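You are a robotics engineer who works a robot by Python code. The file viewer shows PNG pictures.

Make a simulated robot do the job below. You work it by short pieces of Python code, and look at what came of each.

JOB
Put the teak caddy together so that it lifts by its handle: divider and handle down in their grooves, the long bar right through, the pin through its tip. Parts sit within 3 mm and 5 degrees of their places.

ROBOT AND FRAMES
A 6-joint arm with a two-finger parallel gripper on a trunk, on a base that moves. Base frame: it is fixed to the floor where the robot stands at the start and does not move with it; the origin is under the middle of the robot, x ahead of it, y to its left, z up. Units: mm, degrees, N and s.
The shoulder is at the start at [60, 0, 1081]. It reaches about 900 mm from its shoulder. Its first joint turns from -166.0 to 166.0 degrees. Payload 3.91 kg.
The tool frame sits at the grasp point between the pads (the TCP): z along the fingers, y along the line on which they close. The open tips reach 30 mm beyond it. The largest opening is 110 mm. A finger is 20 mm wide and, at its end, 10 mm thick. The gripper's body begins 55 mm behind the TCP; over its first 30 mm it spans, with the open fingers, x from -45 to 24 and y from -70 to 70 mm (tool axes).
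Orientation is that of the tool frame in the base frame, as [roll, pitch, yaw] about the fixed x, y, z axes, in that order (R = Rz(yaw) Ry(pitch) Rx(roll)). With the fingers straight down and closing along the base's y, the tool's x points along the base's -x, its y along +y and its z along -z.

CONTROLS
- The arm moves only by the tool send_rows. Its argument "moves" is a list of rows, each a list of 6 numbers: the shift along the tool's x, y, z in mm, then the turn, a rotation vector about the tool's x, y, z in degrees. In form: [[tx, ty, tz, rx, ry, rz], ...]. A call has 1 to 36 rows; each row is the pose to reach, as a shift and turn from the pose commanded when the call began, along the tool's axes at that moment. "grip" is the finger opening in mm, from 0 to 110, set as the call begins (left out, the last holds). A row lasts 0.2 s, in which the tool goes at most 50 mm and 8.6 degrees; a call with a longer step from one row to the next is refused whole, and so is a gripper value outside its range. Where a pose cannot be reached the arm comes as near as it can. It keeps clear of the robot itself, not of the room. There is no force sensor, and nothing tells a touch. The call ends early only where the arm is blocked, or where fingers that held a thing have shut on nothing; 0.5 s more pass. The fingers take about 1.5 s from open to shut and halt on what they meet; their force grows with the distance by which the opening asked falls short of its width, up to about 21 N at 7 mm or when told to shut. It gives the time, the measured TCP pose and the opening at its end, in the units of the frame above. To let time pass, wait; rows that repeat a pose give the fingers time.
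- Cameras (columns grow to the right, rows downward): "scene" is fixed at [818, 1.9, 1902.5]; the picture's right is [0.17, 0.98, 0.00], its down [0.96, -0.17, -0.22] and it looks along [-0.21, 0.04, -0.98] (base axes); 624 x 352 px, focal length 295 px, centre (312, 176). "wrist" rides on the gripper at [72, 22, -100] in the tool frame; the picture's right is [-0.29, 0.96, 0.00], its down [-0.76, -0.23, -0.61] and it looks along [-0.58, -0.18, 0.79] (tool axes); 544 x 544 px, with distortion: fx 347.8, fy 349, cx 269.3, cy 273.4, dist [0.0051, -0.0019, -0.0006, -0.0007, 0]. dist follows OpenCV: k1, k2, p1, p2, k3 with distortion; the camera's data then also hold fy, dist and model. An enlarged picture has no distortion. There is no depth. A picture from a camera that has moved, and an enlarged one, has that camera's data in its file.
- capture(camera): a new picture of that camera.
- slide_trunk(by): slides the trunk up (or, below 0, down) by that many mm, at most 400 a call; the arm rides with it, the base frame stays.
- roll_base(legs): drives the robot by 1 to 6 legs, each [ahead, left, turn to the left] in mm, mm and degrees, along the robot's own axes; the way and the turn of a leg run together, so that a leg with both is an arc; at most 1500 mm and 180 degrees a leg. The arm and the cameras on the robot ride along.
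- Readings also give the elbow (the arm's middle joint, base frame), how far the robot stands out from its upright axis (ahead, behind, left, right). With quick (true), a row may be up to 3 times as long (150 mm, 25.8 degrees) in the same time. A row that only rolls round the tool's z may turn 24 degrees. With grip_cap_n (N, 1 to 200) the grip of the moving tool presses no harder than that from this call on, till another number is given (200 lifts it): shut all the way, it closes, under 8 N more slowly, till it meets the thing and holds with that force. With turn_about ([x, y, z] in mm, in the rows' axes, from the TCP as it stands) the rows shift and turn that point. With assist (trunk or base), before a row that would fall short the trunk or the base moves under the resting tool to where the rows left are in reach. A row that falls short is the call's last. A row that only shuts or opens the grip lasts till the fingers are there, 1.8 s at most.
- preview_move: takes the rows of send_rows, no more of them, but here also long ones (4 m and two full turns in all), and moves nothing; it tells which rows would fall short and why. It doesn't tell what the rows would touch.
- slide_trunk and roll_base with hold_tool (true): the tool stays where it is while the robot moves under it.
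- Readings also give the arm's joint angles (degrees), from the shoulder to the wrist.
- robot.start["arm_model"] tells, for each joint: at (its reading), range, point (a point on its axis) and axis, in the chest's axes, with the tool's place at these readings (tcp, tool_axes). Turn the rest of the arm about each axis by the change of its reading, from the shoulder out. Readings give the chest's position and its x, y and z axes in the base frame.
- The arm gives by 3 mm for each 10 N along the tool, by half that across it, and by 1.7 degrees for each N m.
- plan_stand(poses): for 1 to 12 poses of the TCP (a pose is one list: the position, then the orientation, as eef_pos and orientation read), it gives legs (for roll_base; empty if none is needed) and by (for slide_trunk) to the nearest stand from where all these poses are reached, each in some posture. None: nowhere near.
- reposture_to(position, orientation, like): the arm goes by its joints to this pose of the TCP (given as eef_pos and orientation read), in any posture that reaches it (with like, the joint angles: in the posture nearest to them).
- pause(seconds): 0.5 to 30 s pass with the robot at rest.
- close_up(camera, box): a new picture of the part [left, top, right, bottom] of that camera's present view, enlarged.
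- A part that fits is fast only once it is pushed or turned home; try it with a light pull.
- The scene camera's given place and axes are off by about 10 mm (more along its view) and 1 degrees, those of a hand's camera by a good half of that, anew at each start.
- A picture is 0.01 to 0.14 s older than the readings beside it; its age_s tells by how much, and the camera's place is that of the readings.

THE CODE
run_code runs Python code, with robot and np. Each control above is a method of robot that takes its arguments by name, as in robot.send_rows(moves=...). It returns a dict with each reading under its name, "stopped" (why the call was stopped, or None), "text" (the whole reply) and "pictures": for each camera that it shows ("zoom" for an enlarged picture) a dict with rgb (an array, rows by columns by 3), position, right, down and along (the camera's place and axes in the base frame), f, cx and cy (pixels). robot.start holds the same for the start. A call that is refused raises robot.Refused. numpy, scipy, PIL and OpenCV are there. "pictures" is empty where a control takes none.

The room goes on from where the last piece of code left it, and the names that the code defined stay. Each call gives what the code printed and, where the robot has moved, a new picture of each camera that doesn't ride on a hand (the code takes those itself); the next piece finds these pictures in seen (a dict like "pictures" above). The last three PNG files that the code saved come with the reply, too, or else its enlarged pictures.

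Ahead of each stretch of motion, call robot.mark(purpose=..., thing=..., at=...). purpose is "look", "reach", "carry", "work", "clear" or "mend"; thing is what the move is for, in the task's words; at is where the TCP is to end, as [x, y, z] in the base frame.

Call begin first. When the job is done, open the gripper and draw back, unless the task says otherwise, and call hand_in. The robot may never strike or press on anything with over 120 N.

Request:
begin()

```text
The code runs in /workdir/runs/start0.
clock: 0.0
eef_pos: [386.6, -242.4, 1112.4]
orientation: [179.9, 0.0, -179.9]
opening: 110.1
joint angles: [36.5, 19.0, 0.0, 86.2, 0.0, 74.8, -36.6]
elbow: [132.0, -56.5, 1434.4]
trunk travel left (down, up): [-521.0, 69.0]
robot x, y, heading: [-2.0, 1.7, -0.2]
stands out: [441.0, 296.0, 296.0, 312.0]
chest position: [0.1, 0.5, 1081.1]
chest axes: [[1.0, 0.0, -0.0004], [0.0, 1.0, 0.0], [0.0004, 0.0, 1.0]]
at 0 s; pictures: scene
```

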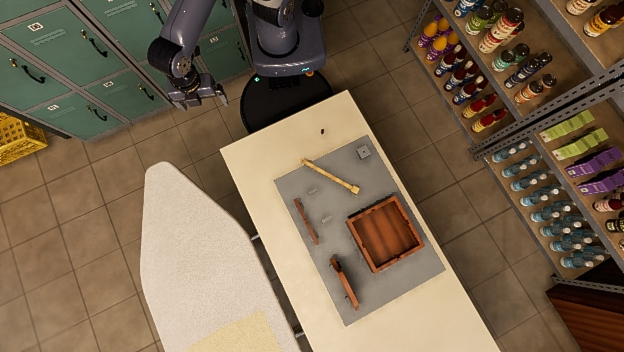

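```python
from PIL import Image
import json
print({k:v for k,v in robot.start.items() if k not in('pictures',)})
p=robot.start['pictures']['scene']
print({k:v for k,v in p.items() if k!='rgb'})
r=robot.close_up(camera='scene',box=[260,120,460,340])
print(r['text'])
z=r['pictures']['zoom']; print(z['rgb'].shape,{k:v for k,v in z.items() if k!='rgb'})
```

```text
{'stopped': None, 'text': 'clock: 0.0\neef_pos: [386.6, -242.4, 1112.4]\norientation: [179.9, 0.0, -179.9]\nopening: 110.1\njoint angles: [36.5, 19.0, 0.0, 86.2, 0.0, 74.8, -36.6]\nelbow: [132.0, -56.5, 1434.4]\ntrunk travel left (down, up): [-521.0, 69.0]\nrobot x, y, heading: [-2.0, 1.7, -0.2]\nstands out: [441.0, 296.0, 296.0, 312.0]\nchest position: [0.1, 0.5, 1081.1]\nchest axes: [[1.0, 0.0, -0.0004], [0.0, 1.0, 0.0], [0.0004, 0.0, 1.0]]', 'clock': 0.0, 'eef_pos': [386.6, -242.4, 1112.4], 'orientation': [179.9, 0.0, -179.9], 'opening': 110.1, 'joint angles': [36.5, 19.0, 0.0, 86.2, 0.0, 74.8, -36.6], 'elbow': [132.0, -56.5, 1434.4], 'trunk travel left (down, up)': [-521.0, 69.0], 'robot x, y, heading': [-2.0, 1.7, -0.2], 'stands out': [441.0, 296.0, 296.0, 312.0], 'chest position': [0.1, 0.5, 1081.1], 'chest axes': [[1.0, 0.0, -0.0004], [0.0, 1.0, 0.0], [0.0004, 0.0, 1.0]], 'arm_model': {'at': [36.5, 19.02, 0.0, 86.19, 0.03, 74.76, -36.58], 'range': [[-164.0, 164.0], [-84.0, 118.0], [0.0, 0.0], [2.0, 152.0], [-164.0, 164.0], [-115.0, 115.0], [-172.0, 172.0]], 'point': [[59.7, 0.0, -165.4], [59.6, 0.0, 0.2], [88.2, -21.1, 103.4], [132.0, -53.6, 354.1], [209.1, -110.7, 297.0], [386.4, -241.8, 237.1], [386.5, -241.8, 167.1]], 'axis': [[0.0004, 0.0, -1.0], [0.5948, 0.8039, 0.0002], [0.0, 0.0, 0.0], [0.5948, 0.8039, 0.0002], [0.7758, -0.574, -0.262], [0.5949, 0.8038, 0.0008], [0.0011, 0.0001, -1.0]], 'slides': [False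, False, False, False, False, False, False], 'tcp': [386.6, -241.8, 32.1], 'tool_axes': [[-1.0, -0.0012, -0.0011], [-0.0012, 1.0, 0.0001], [0.0011, 0.0001, -1.0]]}}
{'position': array([8.1800e+02, 1.9000e+00, 1.9025e+03]), 'right': array([0.1749, 0.9846, 0.    ]), 'down': array([ 0.961 , -0.1708, -0.2174]), 'along': array([-0.214 ,  0.038 , -0.9761]), 'f': 294.6, 'cx': 312.0, 'cy': 176.0, 'age_s': 0.035}
1.60 times; it has an f, cx and cy of its own
(352, 624, 3) {'position': array([8.1800e+02, 1.9000e+00, 1.9025e+03]), 'right': array([0.1749, 0.9846, 0.    ]), 'down': array([ 0.961 , -0.1708, -0.2174]), 'along': array([-0.214 ,  0.038 , -0.9761]), 'f': 471.4, 'cx': 235.2, 'cy': 89.6, 'age_s': 0.035}
at 0 s; pictures: 002_zoom.png
```

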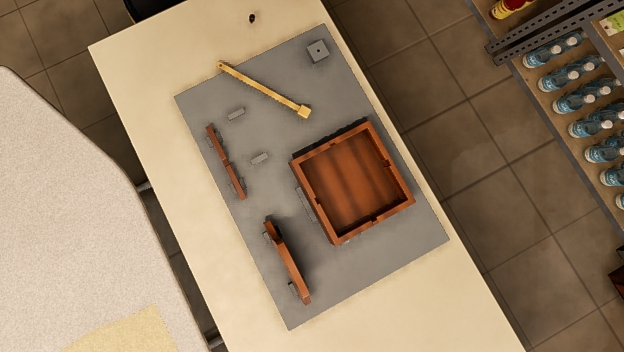

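```python
Z={}
def zoom(name,box,cam='scene',s=2):
    r=robot.close_up(camera=cam,box=box)
    z=r['pictures']['zoom']; Z[name]=z
    im=Image.fromarray(z['rgb']); im=im.resize((im.width*s,im.height*s),Image.LANCZOS); im.save(name+'.png')
    print(name,{k:v for k,v in z.items() if k in('f','cx','cy')})
    return z
zoom('box',[310,186,470,276]); zoom('bar',[286,140,392,200]); zoom('boards',[270,188,376,248])
```

```text
box {'f': 1149.0, 'cx': 7.8, 'cy': -38.5}
bar {'f': 1728.5, 'cx': 153.6, 'cy': 211.2}
boards {'f': 1728.5, 'cx': 247.5, 'cy': -70.4}
at 0 s; pictures: box.png, bar.png, boards.png
```

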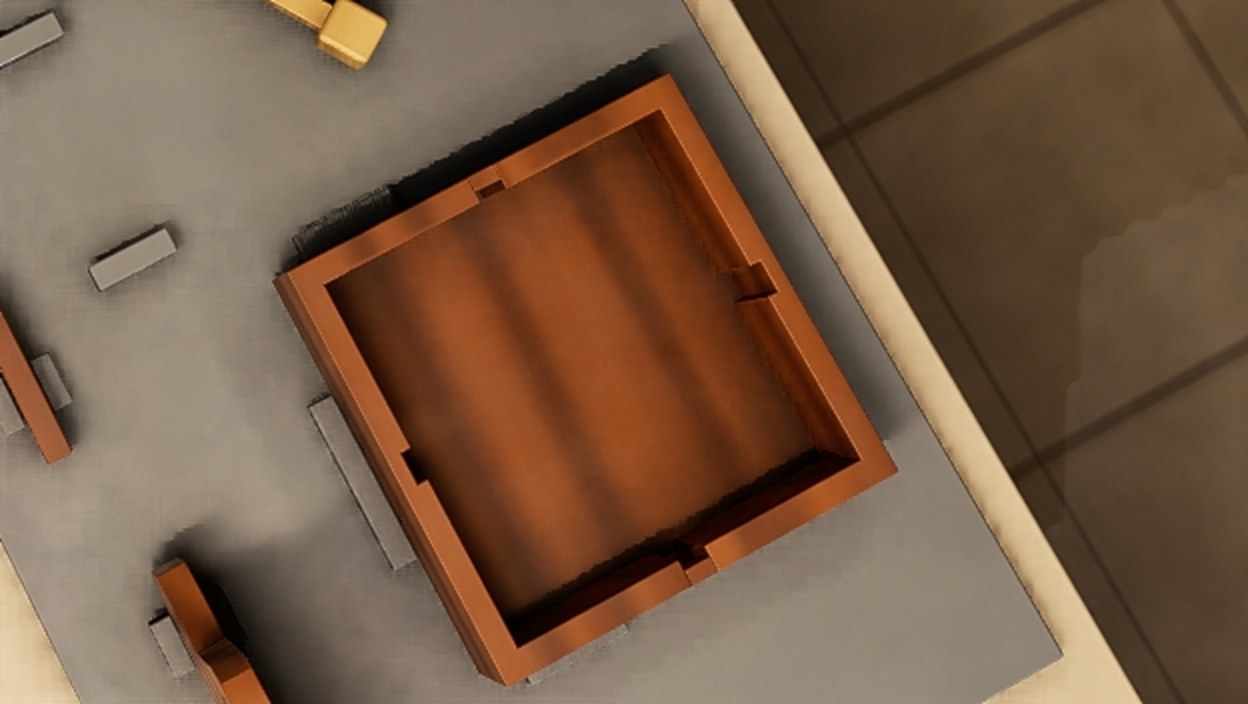

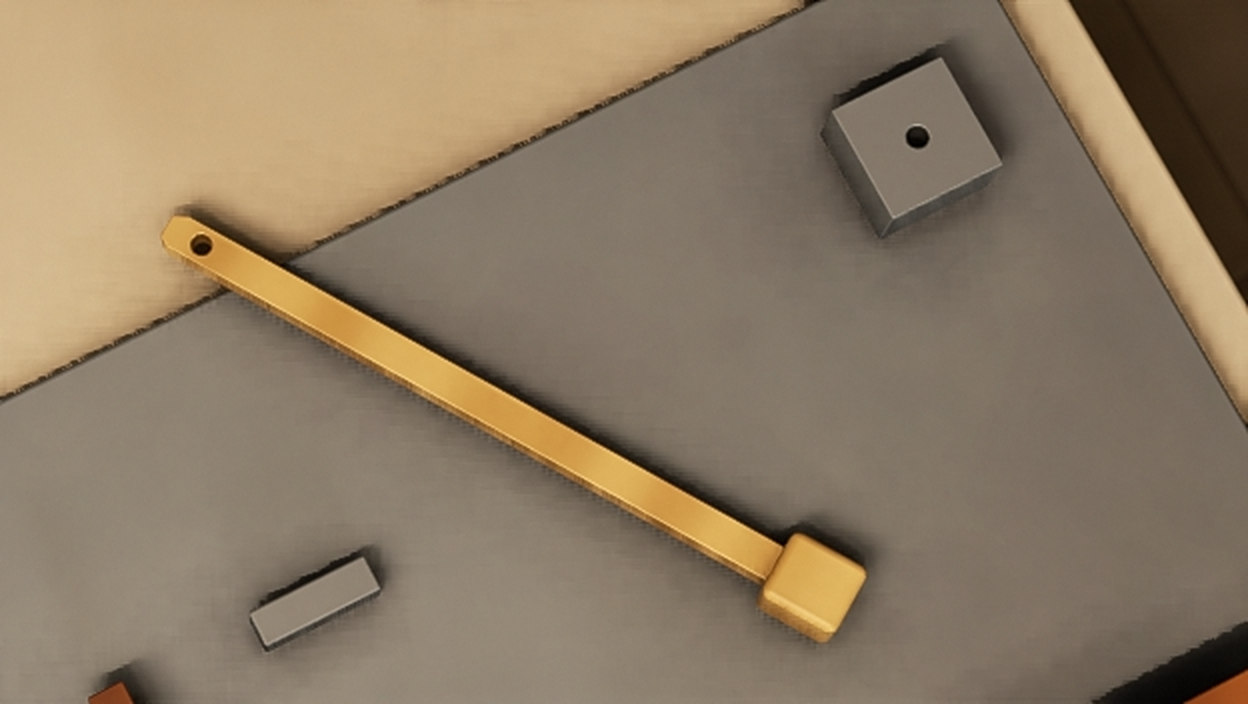

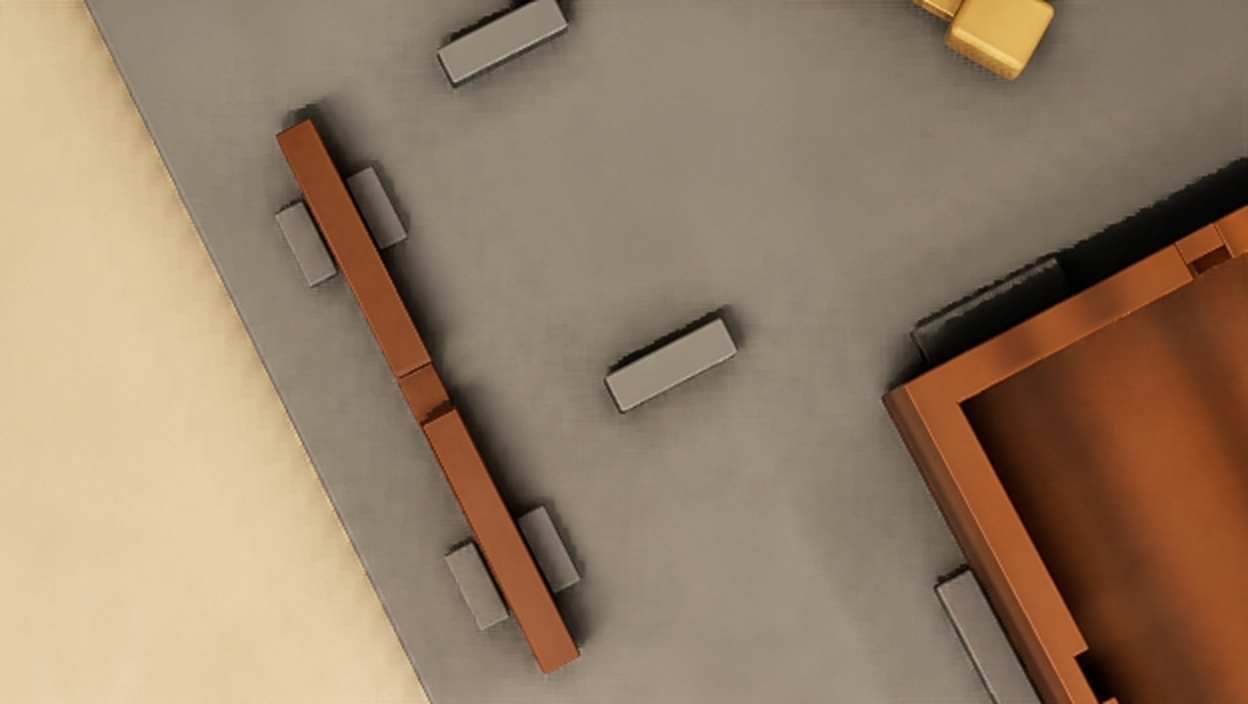

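```python
zoom('handle',[292,250,398,310]); zoom('pin',[290,110,396,170]); zoom('box2',[330,190,436,250])
```

```text
handle {'f': 1728.5, 'cx': 118.4, 'cy': -434.1}
pin {'f': 1728.5, 'cx': 130.1, 'cy': 387.2}
box2 {'f': 1728.5, 'cx': -104.5, 'cy': -82.1}
at 0 s; pictures: handle.png, pin.png, box2.png
```

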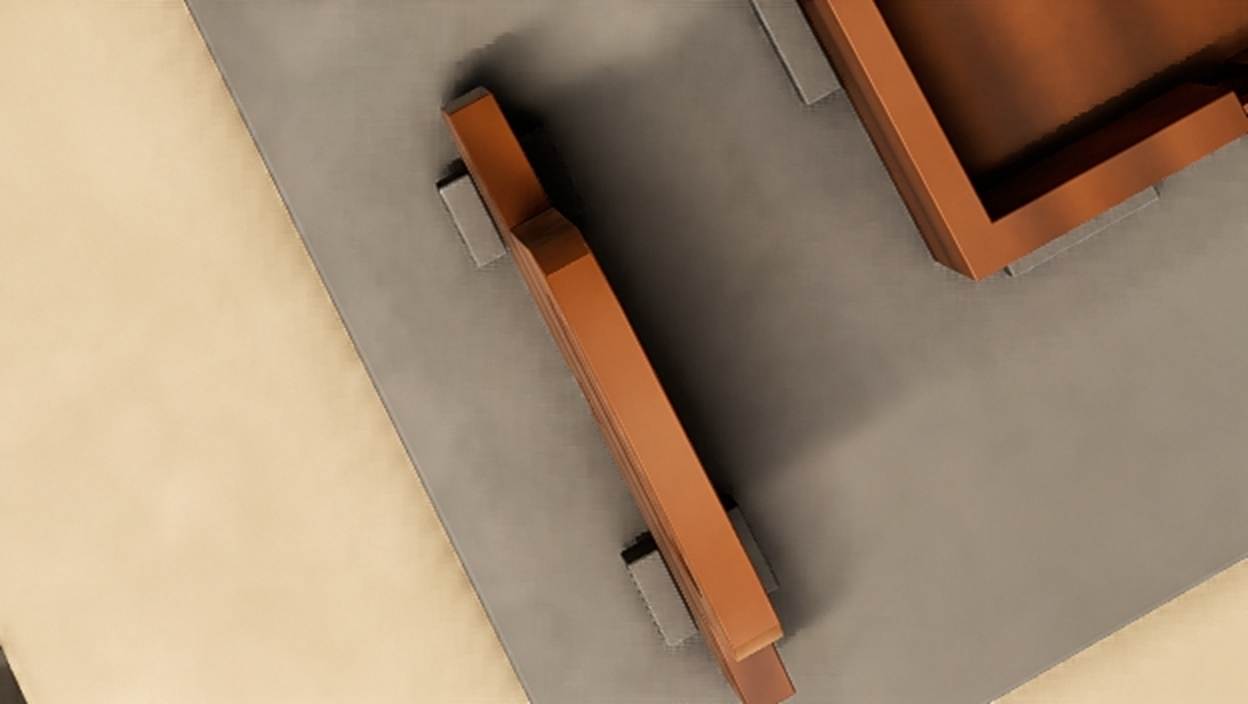

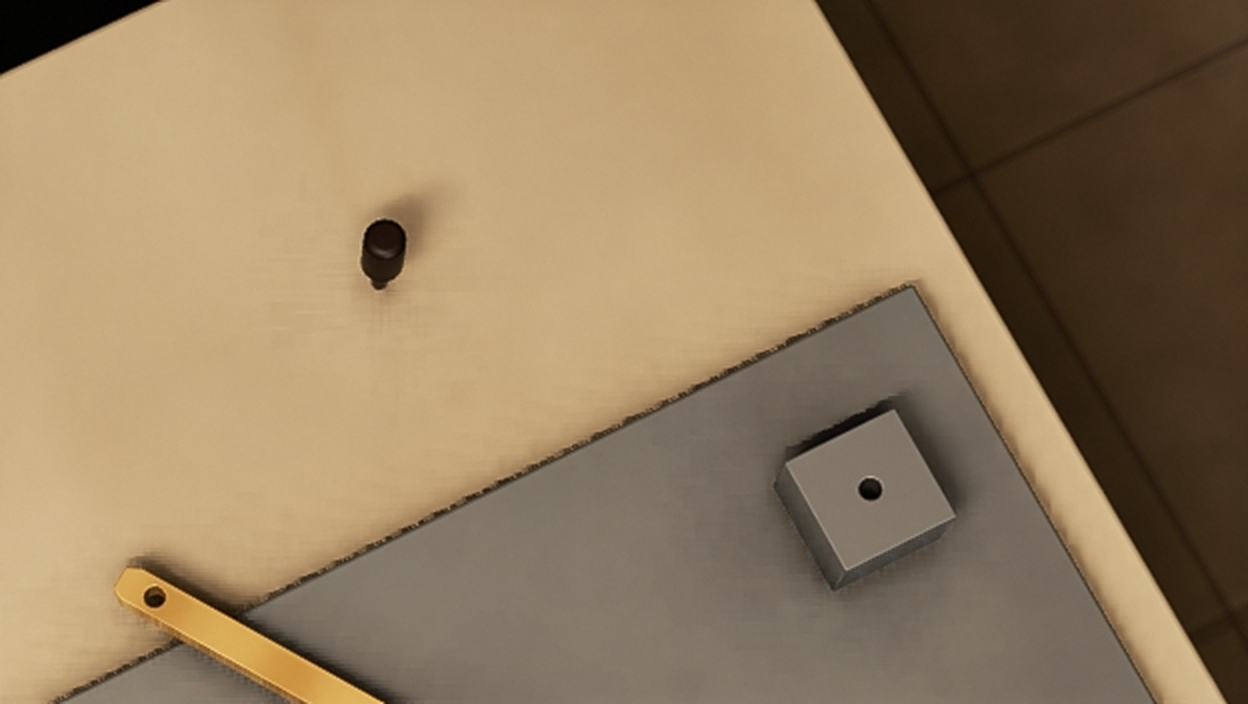

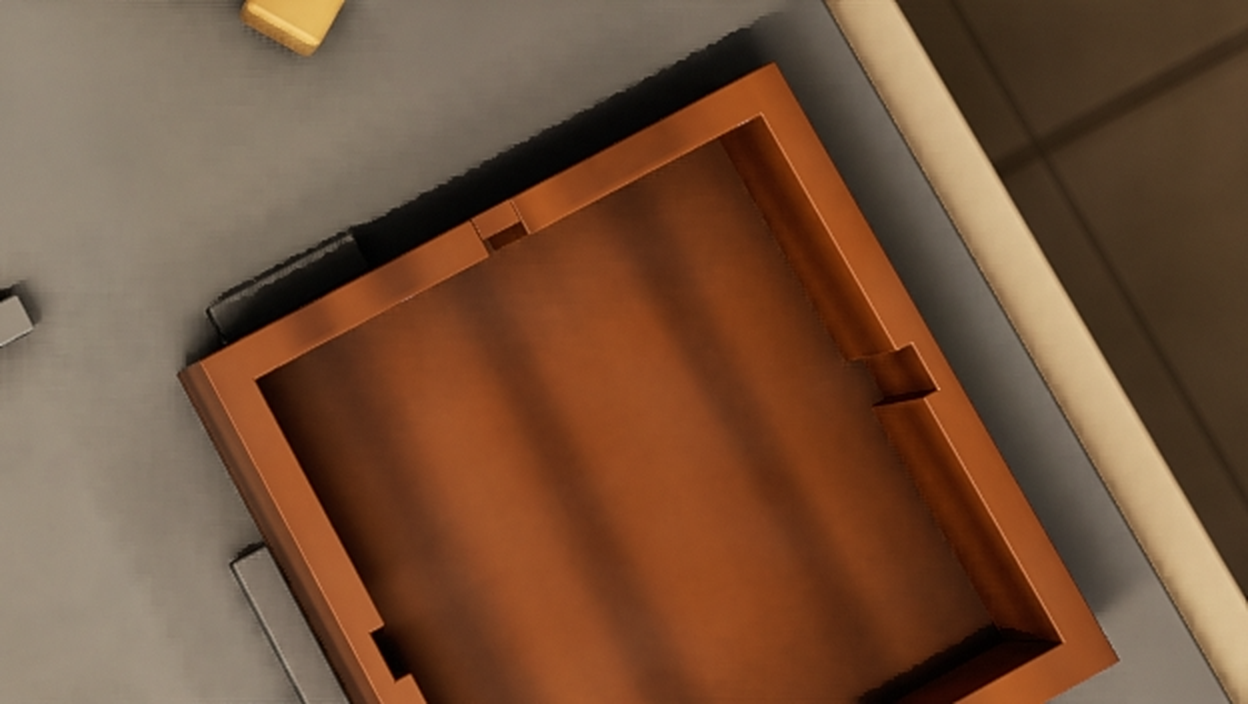

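```python
r=robot.capture(camera='wrist'); w=r['pictures']['wrist']; print({k:v for k,v in w.items() if k!='rgb'})
Image.fromarray(w['rgb']).resize((1088,1088),Image.LANCZOS).save('w0.png')
W0=w
z=zoom('pin2',[304,120,342,142])
Image.fromarray(robot.start['pictures']['scene']['rgb']).resize((1872,1056),Image.LANCZOS).save('s0.png')
```

```text
{'position': array([ 316.6, -219.4, 1213. ]), 'right': array([ 0.289 ,  0.9573, -0.0013]), 'down': array([ 0.7607, -0.2288,  0.6074]), 'along': array([ 0.5811, -0.1765, -0.7944]), 'f': 347.8, 'cx': 269.3, 'cy': 273.4, 'fy': 349.0, 'dist': array([ 0.0051, -0.0019, -0.0006, -0.0007,  0.    ]), 'model': 'radial', 'age_s': 0.046}
pin2 {'f': 4714.0, 'cx': 136.0, 'cy': 896.0}
at 0 s; pictures: w0.png, pin2.png, s0.png
```

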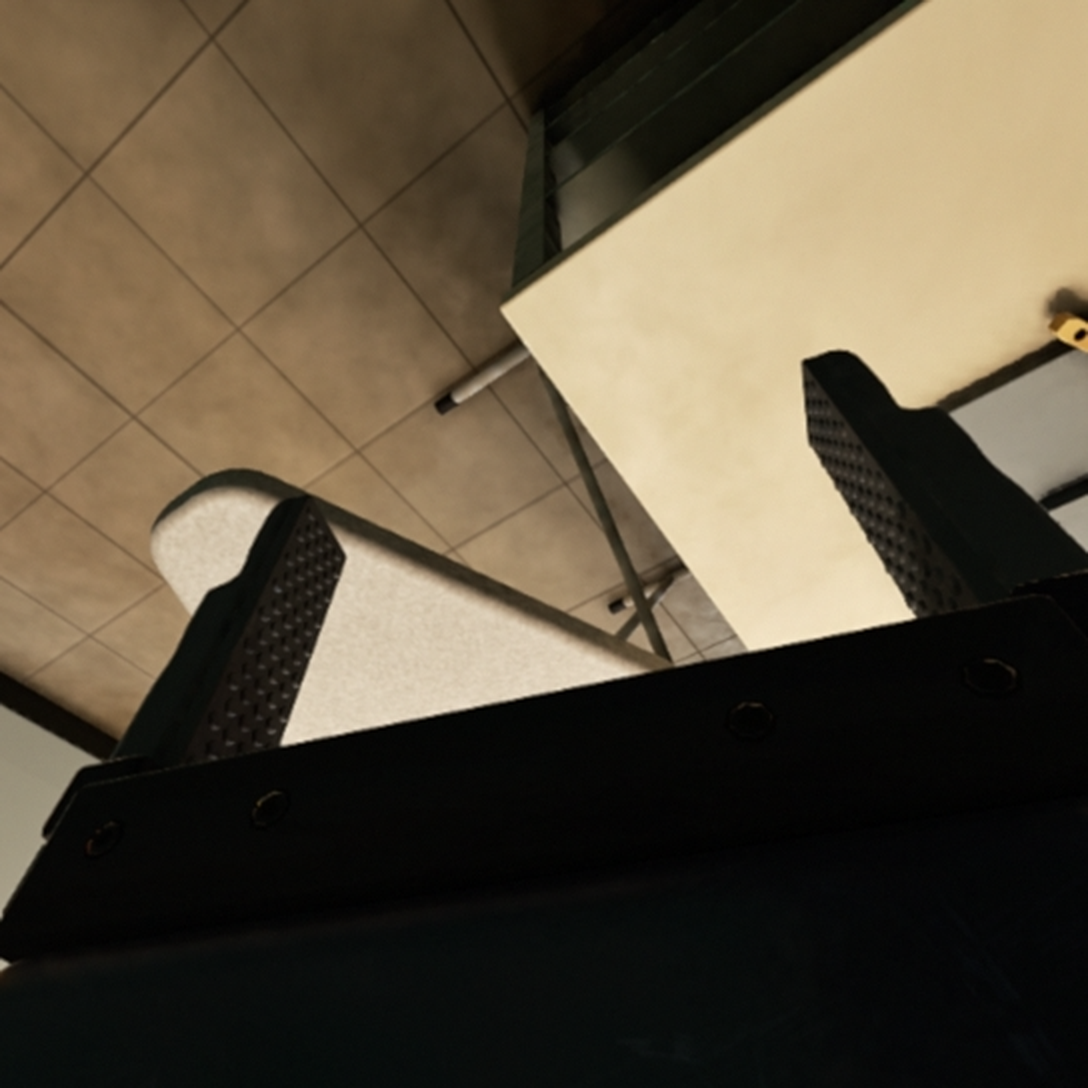

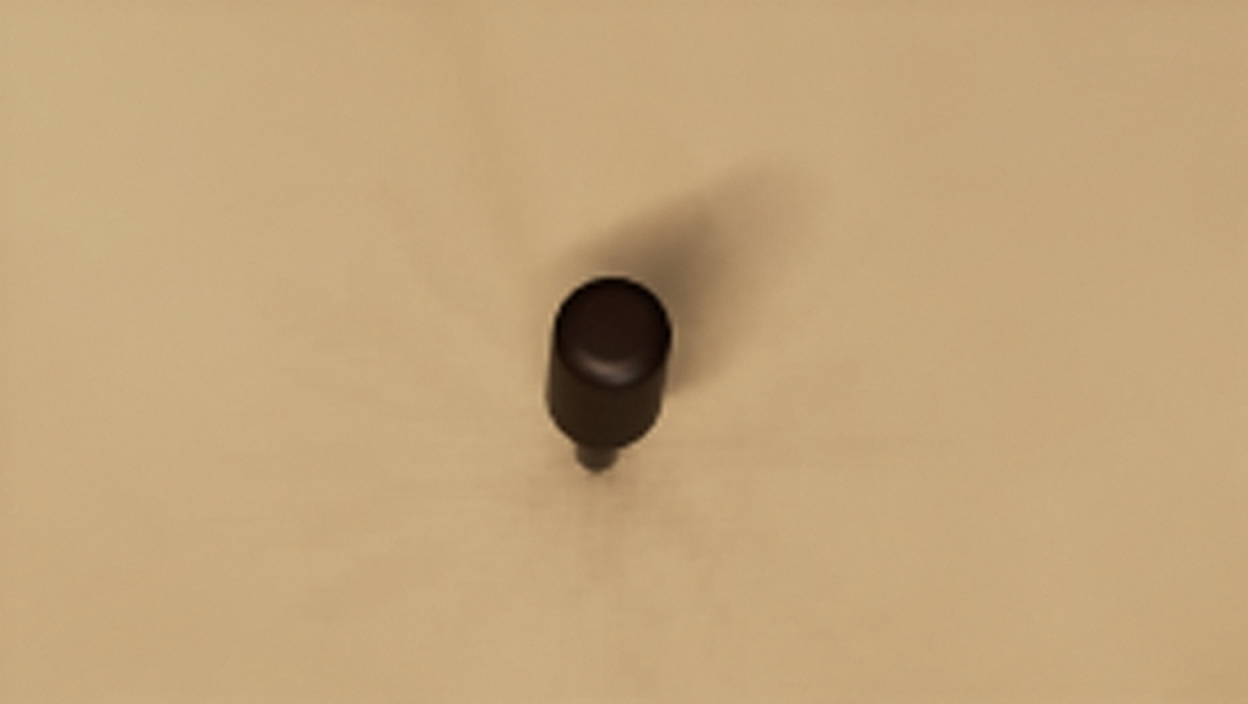

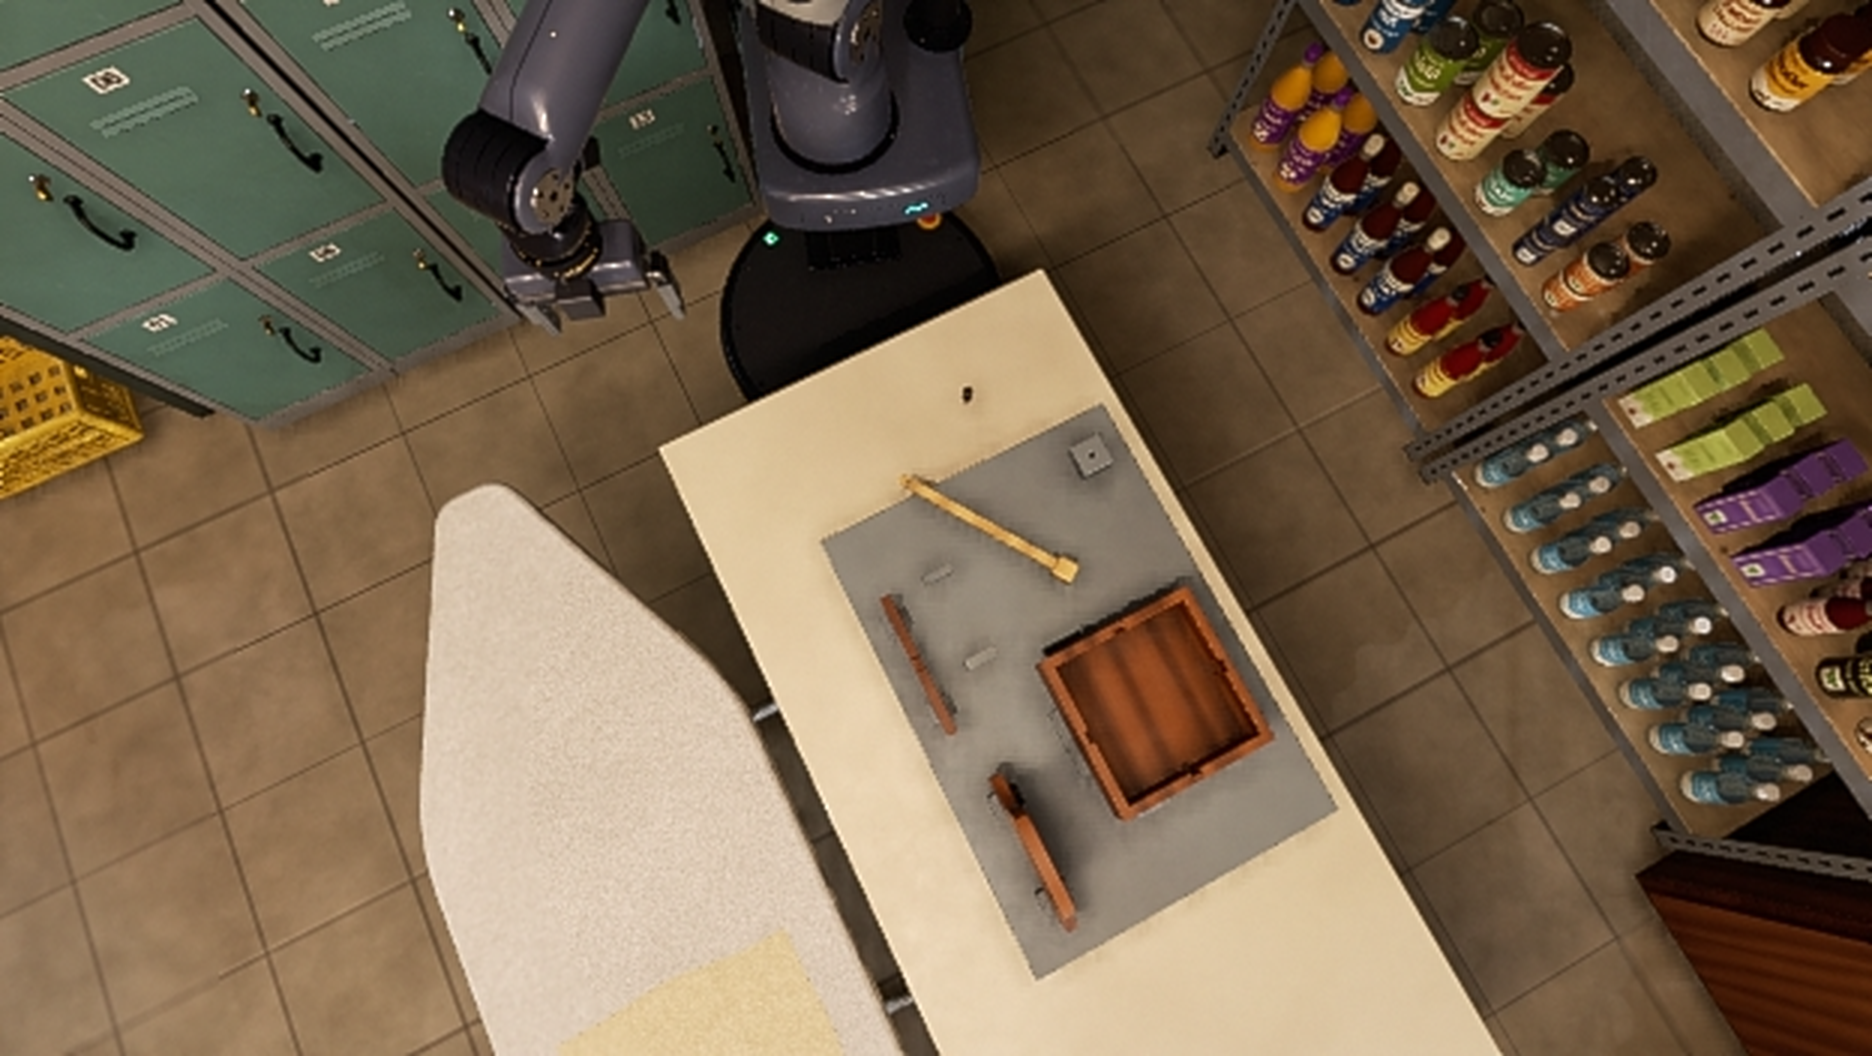

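```python
import cv2
from scipy.spatial.transform import Rotation as Rot
from scipy.optimize import least_squares
np.set_printoptions(precision=2,suppress=True,linewidth=150)
S0=robot.start['pictures']['scene']
def ray(c,u,v):
    fy=c.get('fy',c['f'])
    if 'dist' in c and c['dist'] is not None:
        K=np.array([[c['f'],0,c['cx']],[0,fy,c['cy']],[0,0,1]])
        x,y=cv2.undistortPoints(np.array([[[u,v]]],float),K,np.array(c['dist']))[0,0]
    else: x,y=(u-c['cx'])/c['f'],(v-c['cy'])/fy
    d=c['along']+x*c['right']+y*c['down']; return np.array(c['position'],float),d/np.linalg.norm(d)
def onz(c,u,v,z):
    o,d=ray(c,u,v); return o+d*(z-o[2])/d[2]
def tri(*obs):
    A=np.zeros((3,3));b=np.zeros(3)
    rs=[ray(*o) for o in obs]
    for o,d in rs:
        M=np.eye(3)-np.outer(d,d);A+=M;b+=M@o
    P=np.linalg.solve(A,b)
    return P,[round(float(np.linalg.norm(np.cross(P-o,d))),2) for o,d in rs]
def proj(c,P):
    P=np.atleast_2d(P)-c['position']
    x=P@c['right']/(P@c['along']); y=P@c['down']/(P@c['along'])
    if 'dist' in c and c['dist'] is not None:
        k1,k2,p1,p2,k3=c['dist']; r2=x*x+y*y; rad=1+k1*r2+k2*r2**2+k3*r2**3
        x,y=x*rad+2*p1*x*y+p2*(r2+2*x*x), y*rad+p1*(r2+2*y*y)+2*p2*x*y
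    return np.stack([c['cx']+c['f']*x,c['cy']+c.get('fy',c['f'])*y],-1)
print(tri((W0,502/2,307/2),(S0,660/3,449/3)))
print(tri((W0,1080/2,334/2),(Z['bar'],201/2,244/2)))
zt=850
for n,(u,v) in dict(tc1=(660,449),tc2=(1042,269),m1=(823,541),m2=(1103,404),m3=(1336,806),m4=(1037,978),pin=(966,402)).items(): print(n,onz(S0,u/3,v/3,zt))
```

```text
(array([ 427.62, -275.46,  849.68]), [2.36, 2.36])
(array([526.91,  17.75, 852.07]), [2.74, 2.74])
tc1 [ 427.97 -277.78  850.  ]
tc2 [270.46 239.7  850.  ]
m1 [579.16 -95.26 850.  ]
m2 [466.52 277.95 850.  ]
m3 [986.73 435.1  850.  ]
m4 [1103.98   63.45  850.  ]
pin [433.72 108.55 850.  ]
at 0 s; pictures: none, as the robot has not moved
```

```python
zoom('aisle1',[330,0,570,135]); zoom('aisle2',[400,120,624,260]); zoom('aisle3',[420,236,624,352])
```

```text
aisle1 {'f': 766.0, 'cx': -46.8, 'cy': 457.6}
aisle2 {'f': 740.8, 'cx': -160.5, 'cy': 140.8}
aisle3 {'f': 894.0, 'cx': -322.8, 'cy': -182.1}
at 0 s; pictures: aisle1.png, aisle2.png, aisle3.png
```

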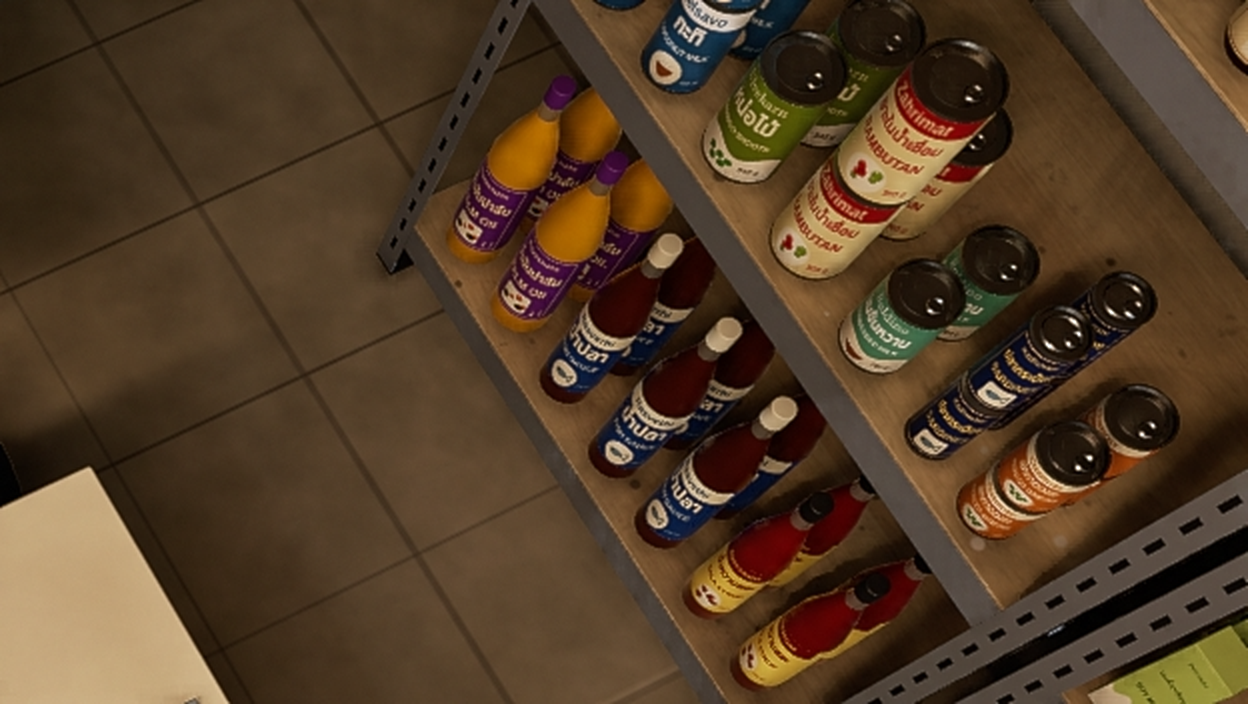

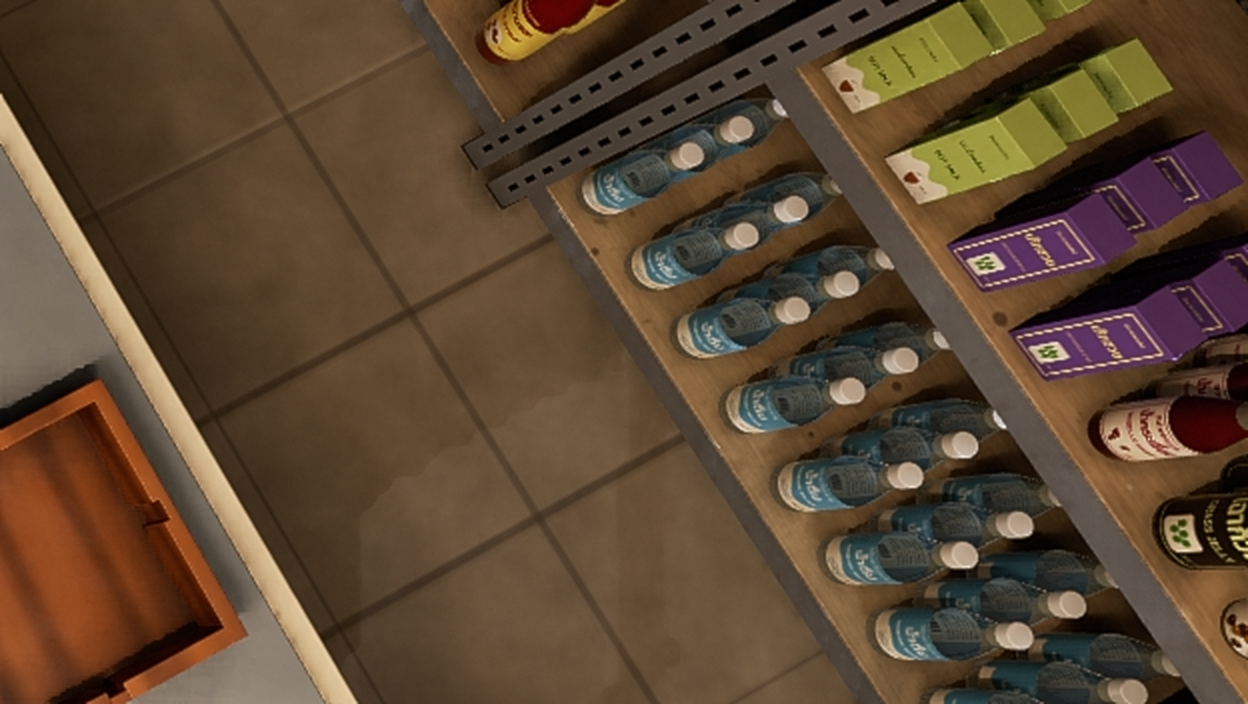

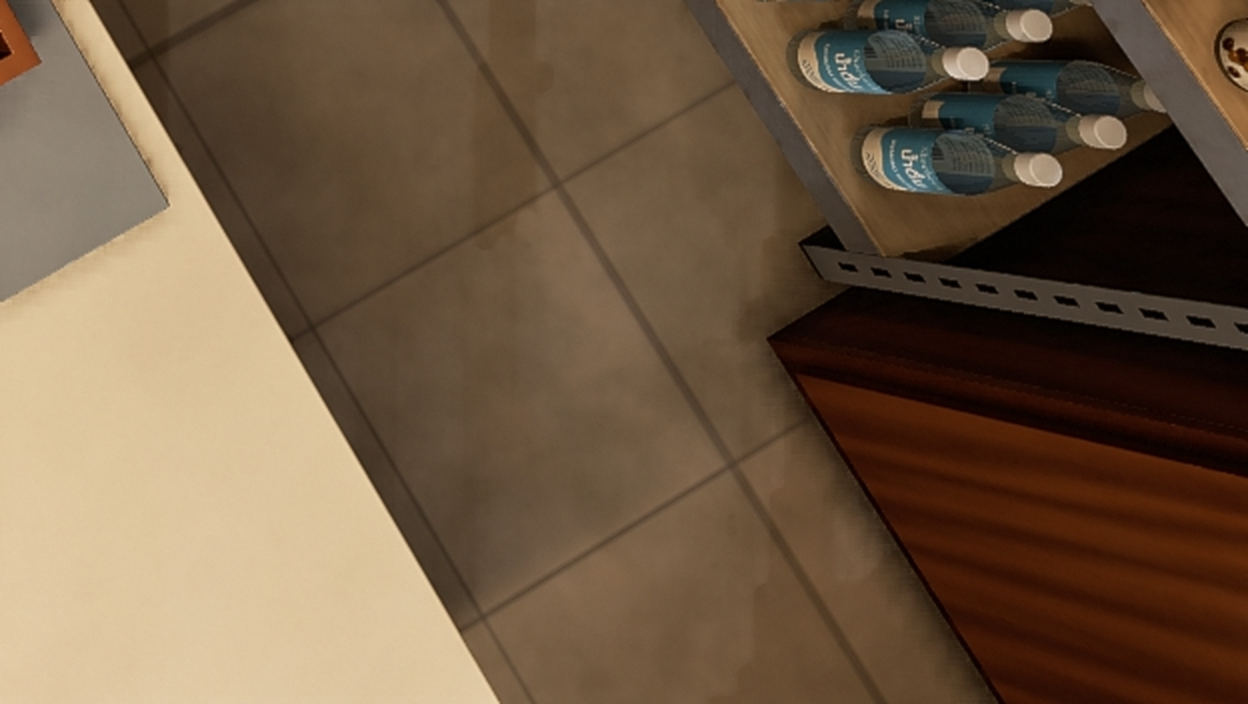

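```python
def zp(n,u,v,z): return onz(Z[n],(u+.5)/2-.5,(v+.5)/2-.5,z)
tc2=zp('aisle1',90,467,848); te=zp('aisle3',500,703,848)
ua=(te-tc2); ua/=np.linalg.norm(ua); va=np.array([-ua[1],ua[0],0]); print(tc2,te,np.degrees(np.arctan2(ua[1],ua[0])))
def T(P): P=np.array(P,float); return np.array([(P-tc2)[:2]@ua[:2],(P-tc2)[:2]@va[:2],P[2]])
for n,P in dict(sh1=zp('aisle1',378,255,0),sh2=zp('aisle2',463,148,0),sh3=zp('aisle3',800,243,0),cab=zp('aisle3',768,339,0),cab2=zp('aisle3',998,703,0),rob=[0,0,0],
  lock1=onz(S0,258/3,424/3,0),lock2=onz(S0,750/3,208/3,0),tc1=onz(S0,220,449/3,848)).items(): print(n,np.array(P),T(P))
print('box top @ 920')
for z in (900,920):
  for uv in [(287,273),(669,73),(898,469),(506,686),(327,285),(661,109),(859,460),(518,647)]: P=zp('box',*uv,z); print(uv,P,T(P))
for uv in [(274,280),(478,673)]: P=zp('box',*uv,852); print('bot',uv,P,T(P))
print('div')
for uv in [(277,134),(310,119),(579,655),(545,673)]: P=zp('boards',*uv,900); print(uv,P,T(P))
print('bar')
for uv in [(170,228),(201,244),(775,562),(850,608)]: P=zp('bar',*uv,865); print(uv,P,T(P))
print('handle')
for uv in [(445,112),(490,92),(795,690)]: P=zp('handle',*uv,920); print(uv,P,T(P))
print('pin',T(zp('pin2',596,460,848)))
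```

```text
[269.55 239.63 848.  ] [1267.47  542.29  848.  ] 16.87191201636887
sh1 [-421.09  895.49    0.  ] [-470.55  828.08    0.  ]
sh2 [ 403.28 1143.96    0.  ] [390.44 826.59   0.  ]
sh3 [1277.27 1407.79    0.  ] [1303.38  825.4     0.  ]
cab [1359.08 1344.31    0.  ] [1363.25  740.91    0.  ]
cab2 [1712.73 1448.67    0.  ] [1731.96  738.14    0.  ]
rob [0 0 0] [-327.49 -151.08    0.  ]
lock1 [ -105.23 -1393.63     0.  ] [ -832.67 -1454.19     0.  ]
lock2 [-451.4  -225.73    0.  ] [-824.98 -236.09    0.  ]
tc1 [ 427.23 -278.31  848.  ] [   0.57 -541.41  848.  ]
box top @ 920
(287, 273) [771.09 129.15 900.  ] [ 447.89 -251.29  900.  ]
(669, 73) [714.95 312.32 900.  ] [447.33 -59.71 900.  ]
(898, 469) [897.25 368.01 900.  ] [637.94 -59.33 900.  ]
(506, 686) [953.95 184.79 900.  ] [ 639.03 -251.12  900.  ]
(327, 285) [779.14 145.13 900.  ] [ 460.23 -238.34  900.  ]
(661, 109) [729.88 305.1  900.  ] [459.52 -70.95 900.  ]
(859, 460) [890.74 352.65 900.  ] [627.26 -72.14 900.  ]
(518, 647) [939.66 193.15 900.  ] [ 627.77 -238.97  900.  ]
(287, 273) [772.02 126.61 920.  ] [ 448.04 -253.99  920.  ]
(669, 73) [717.01 306.13 920.  ] [447.5  -66.23 920.  ]
(898, 469) [895.67 360.7  920.  ] [634.31 -65.86 920.  ]
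(506, 686) [951.24 181.14 920.  ] [ 635.37 -253.83  920.  ]
(327, 285) [779.92 142.27 920.  ] [ 460.14 -241.3   920.  ]
(661, 109) [731.64 299.05 920.  ] [459.45 -77.25 920.  ]
(859, 460) [889.29 345.65 920.  ] [623.84 -78.41 920.  ]
(518, 647) [937.23 189.33 920.  ] [ 624.34 -241.92  920.  ]
bot (274, 280) [770.89 128.82 852.  ] [ 447.6  -251.55  852.  ]
bot (478, 673) [953.04 182.7  852.  ] [ 637.55 -252.85  852.  ]
div
(277, 134) [667.83 -36.23 900.  ] [ 301.07 -379.58  900.  ]
(310, 119) [665.16 -26.03 900.  ] [ 301.48 -369.04  900.  ]
(579, 655) [829.05  23.87 900.  ] [ 472.8  -368.86  900.  ]
(545, 673) [832.24  13.53 900.  ] [ 472.85 -379.68  900.  ]
bar
(170, 228) [521.83  10.95 865.  ] [ 175.05 -292.05  865.  ]
(201, 244) [528.61  19.59 865.  ] [ 184.04 -285.76  865.  ]
(775, 562) [658.2 174.9 865. ] [ 353.14 -174.74  865.  ]
(850, 608) [676.09 194.44 865.  ] [ 375.92 -161.23  865.  ]
handle
(445, 112) [883.19  48.06 920.  ] [ 531.63 -361.43  920.  ]
(490, 92) [880.16  61.2  920.  ] [ 532.54 -347.97  920.  ]
(795, 690) [1044.16  111.56  920.  ] [ 704.1  -347.38  920.  ]
pin [ 119.9  -172.98  848.  ]
at 0 s; pictures: none, as the robot has not moved
```

```python
TH=np.degrees(np.arctan2(ua[1],ua[0]))
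def B(u,v,z): return np.array([*(tc2[:2]+u*ua[:2]+v*va[:2]),z])
LOG=[]; WP={}
def st(r,show=True):
    global last
    last=r; LOG.append({k:v for k,v in r.items() if k!='pictures'})
    if show: print(r['text']); print('stopped',r['stopped'],'T tcp',T(r['eef_pos']))
    return r
def wcap(name,s=2):
    r=robot.capture(camera='wrist'); w=r['pictures']['wrist']; w=dict(w); w['eef']=np.array(last['eef_pos']); w['ori']=np.array(last['orientation']); WP[name]=w
    Image.fromarray(w['rgb']).resize((544*s,544*s),Image.LANCZOS).save(name+'.png'); return w
last=robot.start
W0=dict(W0); W0['eef']=np.array(last['eef_pos']); W0['ori']=np.array(last['orientation']); WP['w0']=W0
# keep sharp scene tiles of the untouched layout for later measuring
for n,b in dict(t_grip=[140,64,244,122],t_boxA=[330,184,434,242],t_boxB=[334,222,438,280],t_h2=[300,262,404,320]).items():
    Z[n]=robot.close_up(camera='scene',box=b)['pictures']['zoom']
robot.mark(purpose='reach',thing='divider',at=B(387,-374,890).tolist())
r=st(robot.roll_base(legs=[[-383,525,-73]]))
print(T([*r['robot x, y, heading'][:2],0]),T(r['chest position']))
w=wcap('w1')
```

```text
clock: 3.6
eef_pos: [-116.9, 154.0, 1113.3]
orientation: [180.0, 0.0, 107.0]
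opening: 110.1
joint angles: [36.5, 19.0, 0.0, 86.1, 0.0, 74.8, -36.6]
elbow: [-13.9, 454.0, 1432.5]
trunk travel left (down, up): [-521.0, 69.0]
robot x, y, heading: [2.2, 594.3, -73.0]
stands out: [442.0, 296.0, 296.0, 312.0]
chest position: [1.7, 594.5, 1080.6]
chest axes: [[0.2933, -0.956, -0.0005], [0.956, 0.2933, 0.0002], [-0.0001, -0.0006, 1.0]]
cut short: leg 1
stopped None T tcp [-394.67   30.22 1113.3 ]
[-152.9  417.     0. ] [-153.32  417.33 1080.6 ]
at 4 s; pictures: scene, w1.png
```

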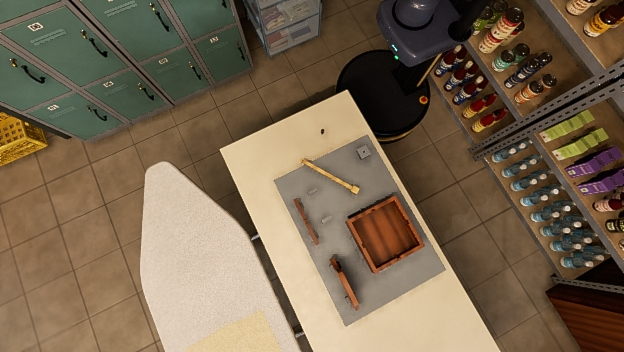

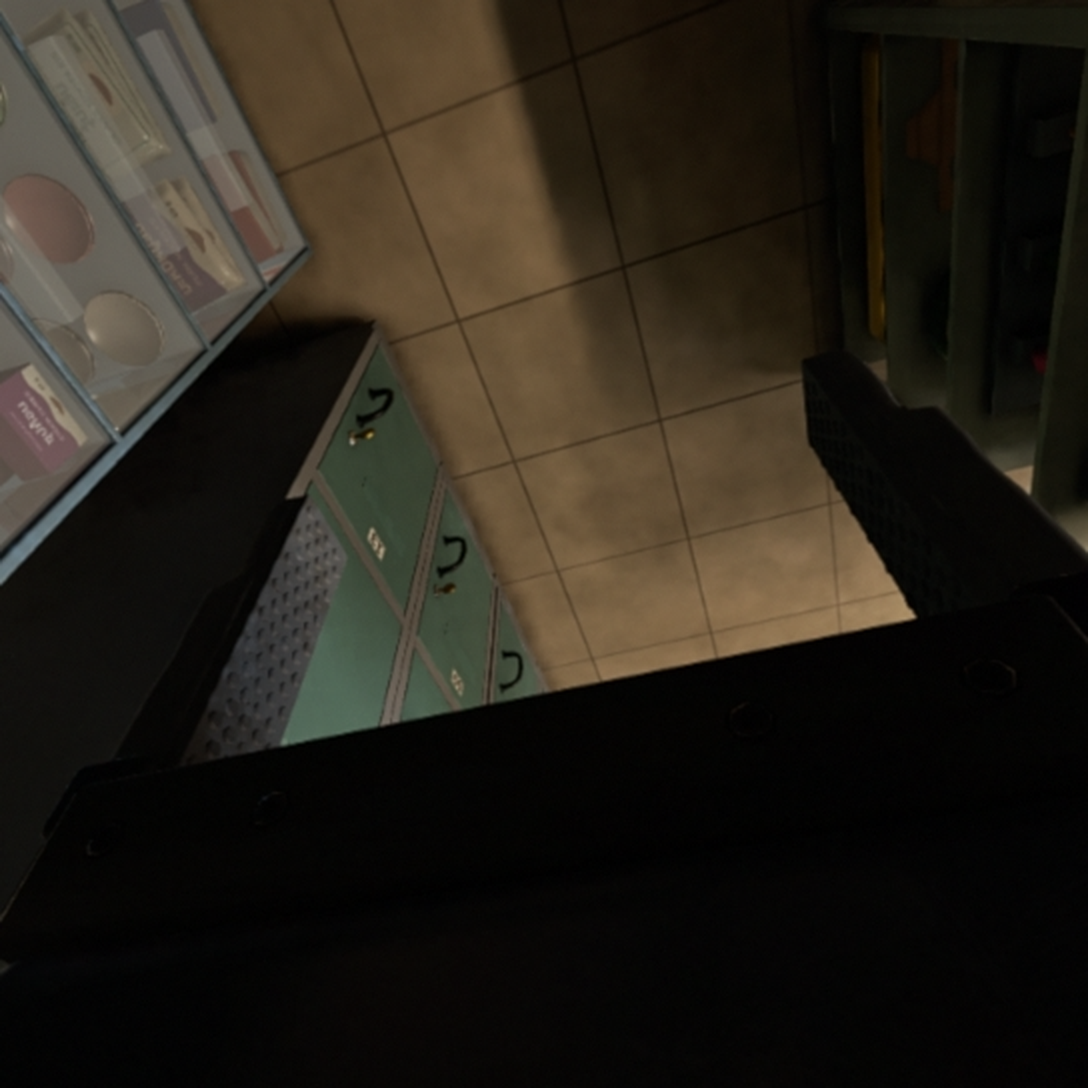

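```python
zoom('base1',[320,0,560,150]); zoom('base2',[385,30,489,100]); zoom('pin3',[304,120,342,142])
print({k:v for k,v in r.items() if k not in ('pictures','text')})
for z in (0,150,250,300):
    print(z,[T(onz(seen['scene'],u,v,z)) for u,v in[(336,85),(432,100),(385,49),(400,140)]])
```

```text
base1 {'f': 691.4, 'cx': 11.6, 'cy': 413.0}
base2 {'f': 1481.5, 'cx': -316.6, 'cy': 734.2}
pin3 {'f': 4714.0, 'cx': 136.0, 'cy': 896.0}
{'stopped': None, 'clock': 3.6, 'eef_pos': [-116.9, 154.0, 1113.3], 'orientation': [180.0, 0.0, 107.0], 'opening': 110.1, 'joint angles': [36.5, 19.0, 0.0, 86.1, 0.0, 74.8, -36.6], 'elbow': [-13.9, 454.0, 1432.5], 'trunk travel left (down, up)': [-521.0, 69.0], 'robot x, y, heading': [2.2, 594.3, -73.0], 'stands out': [442.0, 296.0, 296.0, 312.0], 'chest position': [1.7, 594.5, 1080.6], 'chest axes': [[0.2933, -0.956, -0.0005], [0.956, 0.2933, 0.0002], [-0.0001, -0.0006, 1.0]], 'cut short': 'leg 1'}
0 [array([-434.97,  257.45,    0.  ]), array([-27.3 , 803.84,   0.  ]), array([-528.53,  713.09,    0.  ]), array([125.8 , 452.47,  -0.  ])]
150 [array([-364.74,  206.66,  150.  ]), array([ 10.8 , 709.97, 150.  ]), array([-450.92,  626.38,  150.  ]), array([151.82, 386.31, 150.  ])]
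250 [array([-317.91,  172.81,  250.  ]), array([ 36.19, 647.4 , 250.  ]), array([-399.18,  568.57,  250.  ]), array([169.17, 342.2 , 250.  ])]
300 [array([-294.5 ,  155.88,  300.  ]), array([ 48.89, 616.11, 300.  ]), array([-373.3 ,  539.67,  300.  ]), array([177.85, 320.15, 300.  ])]
at 4 s; pictures: base1.png, base2.png, pin3.png
```

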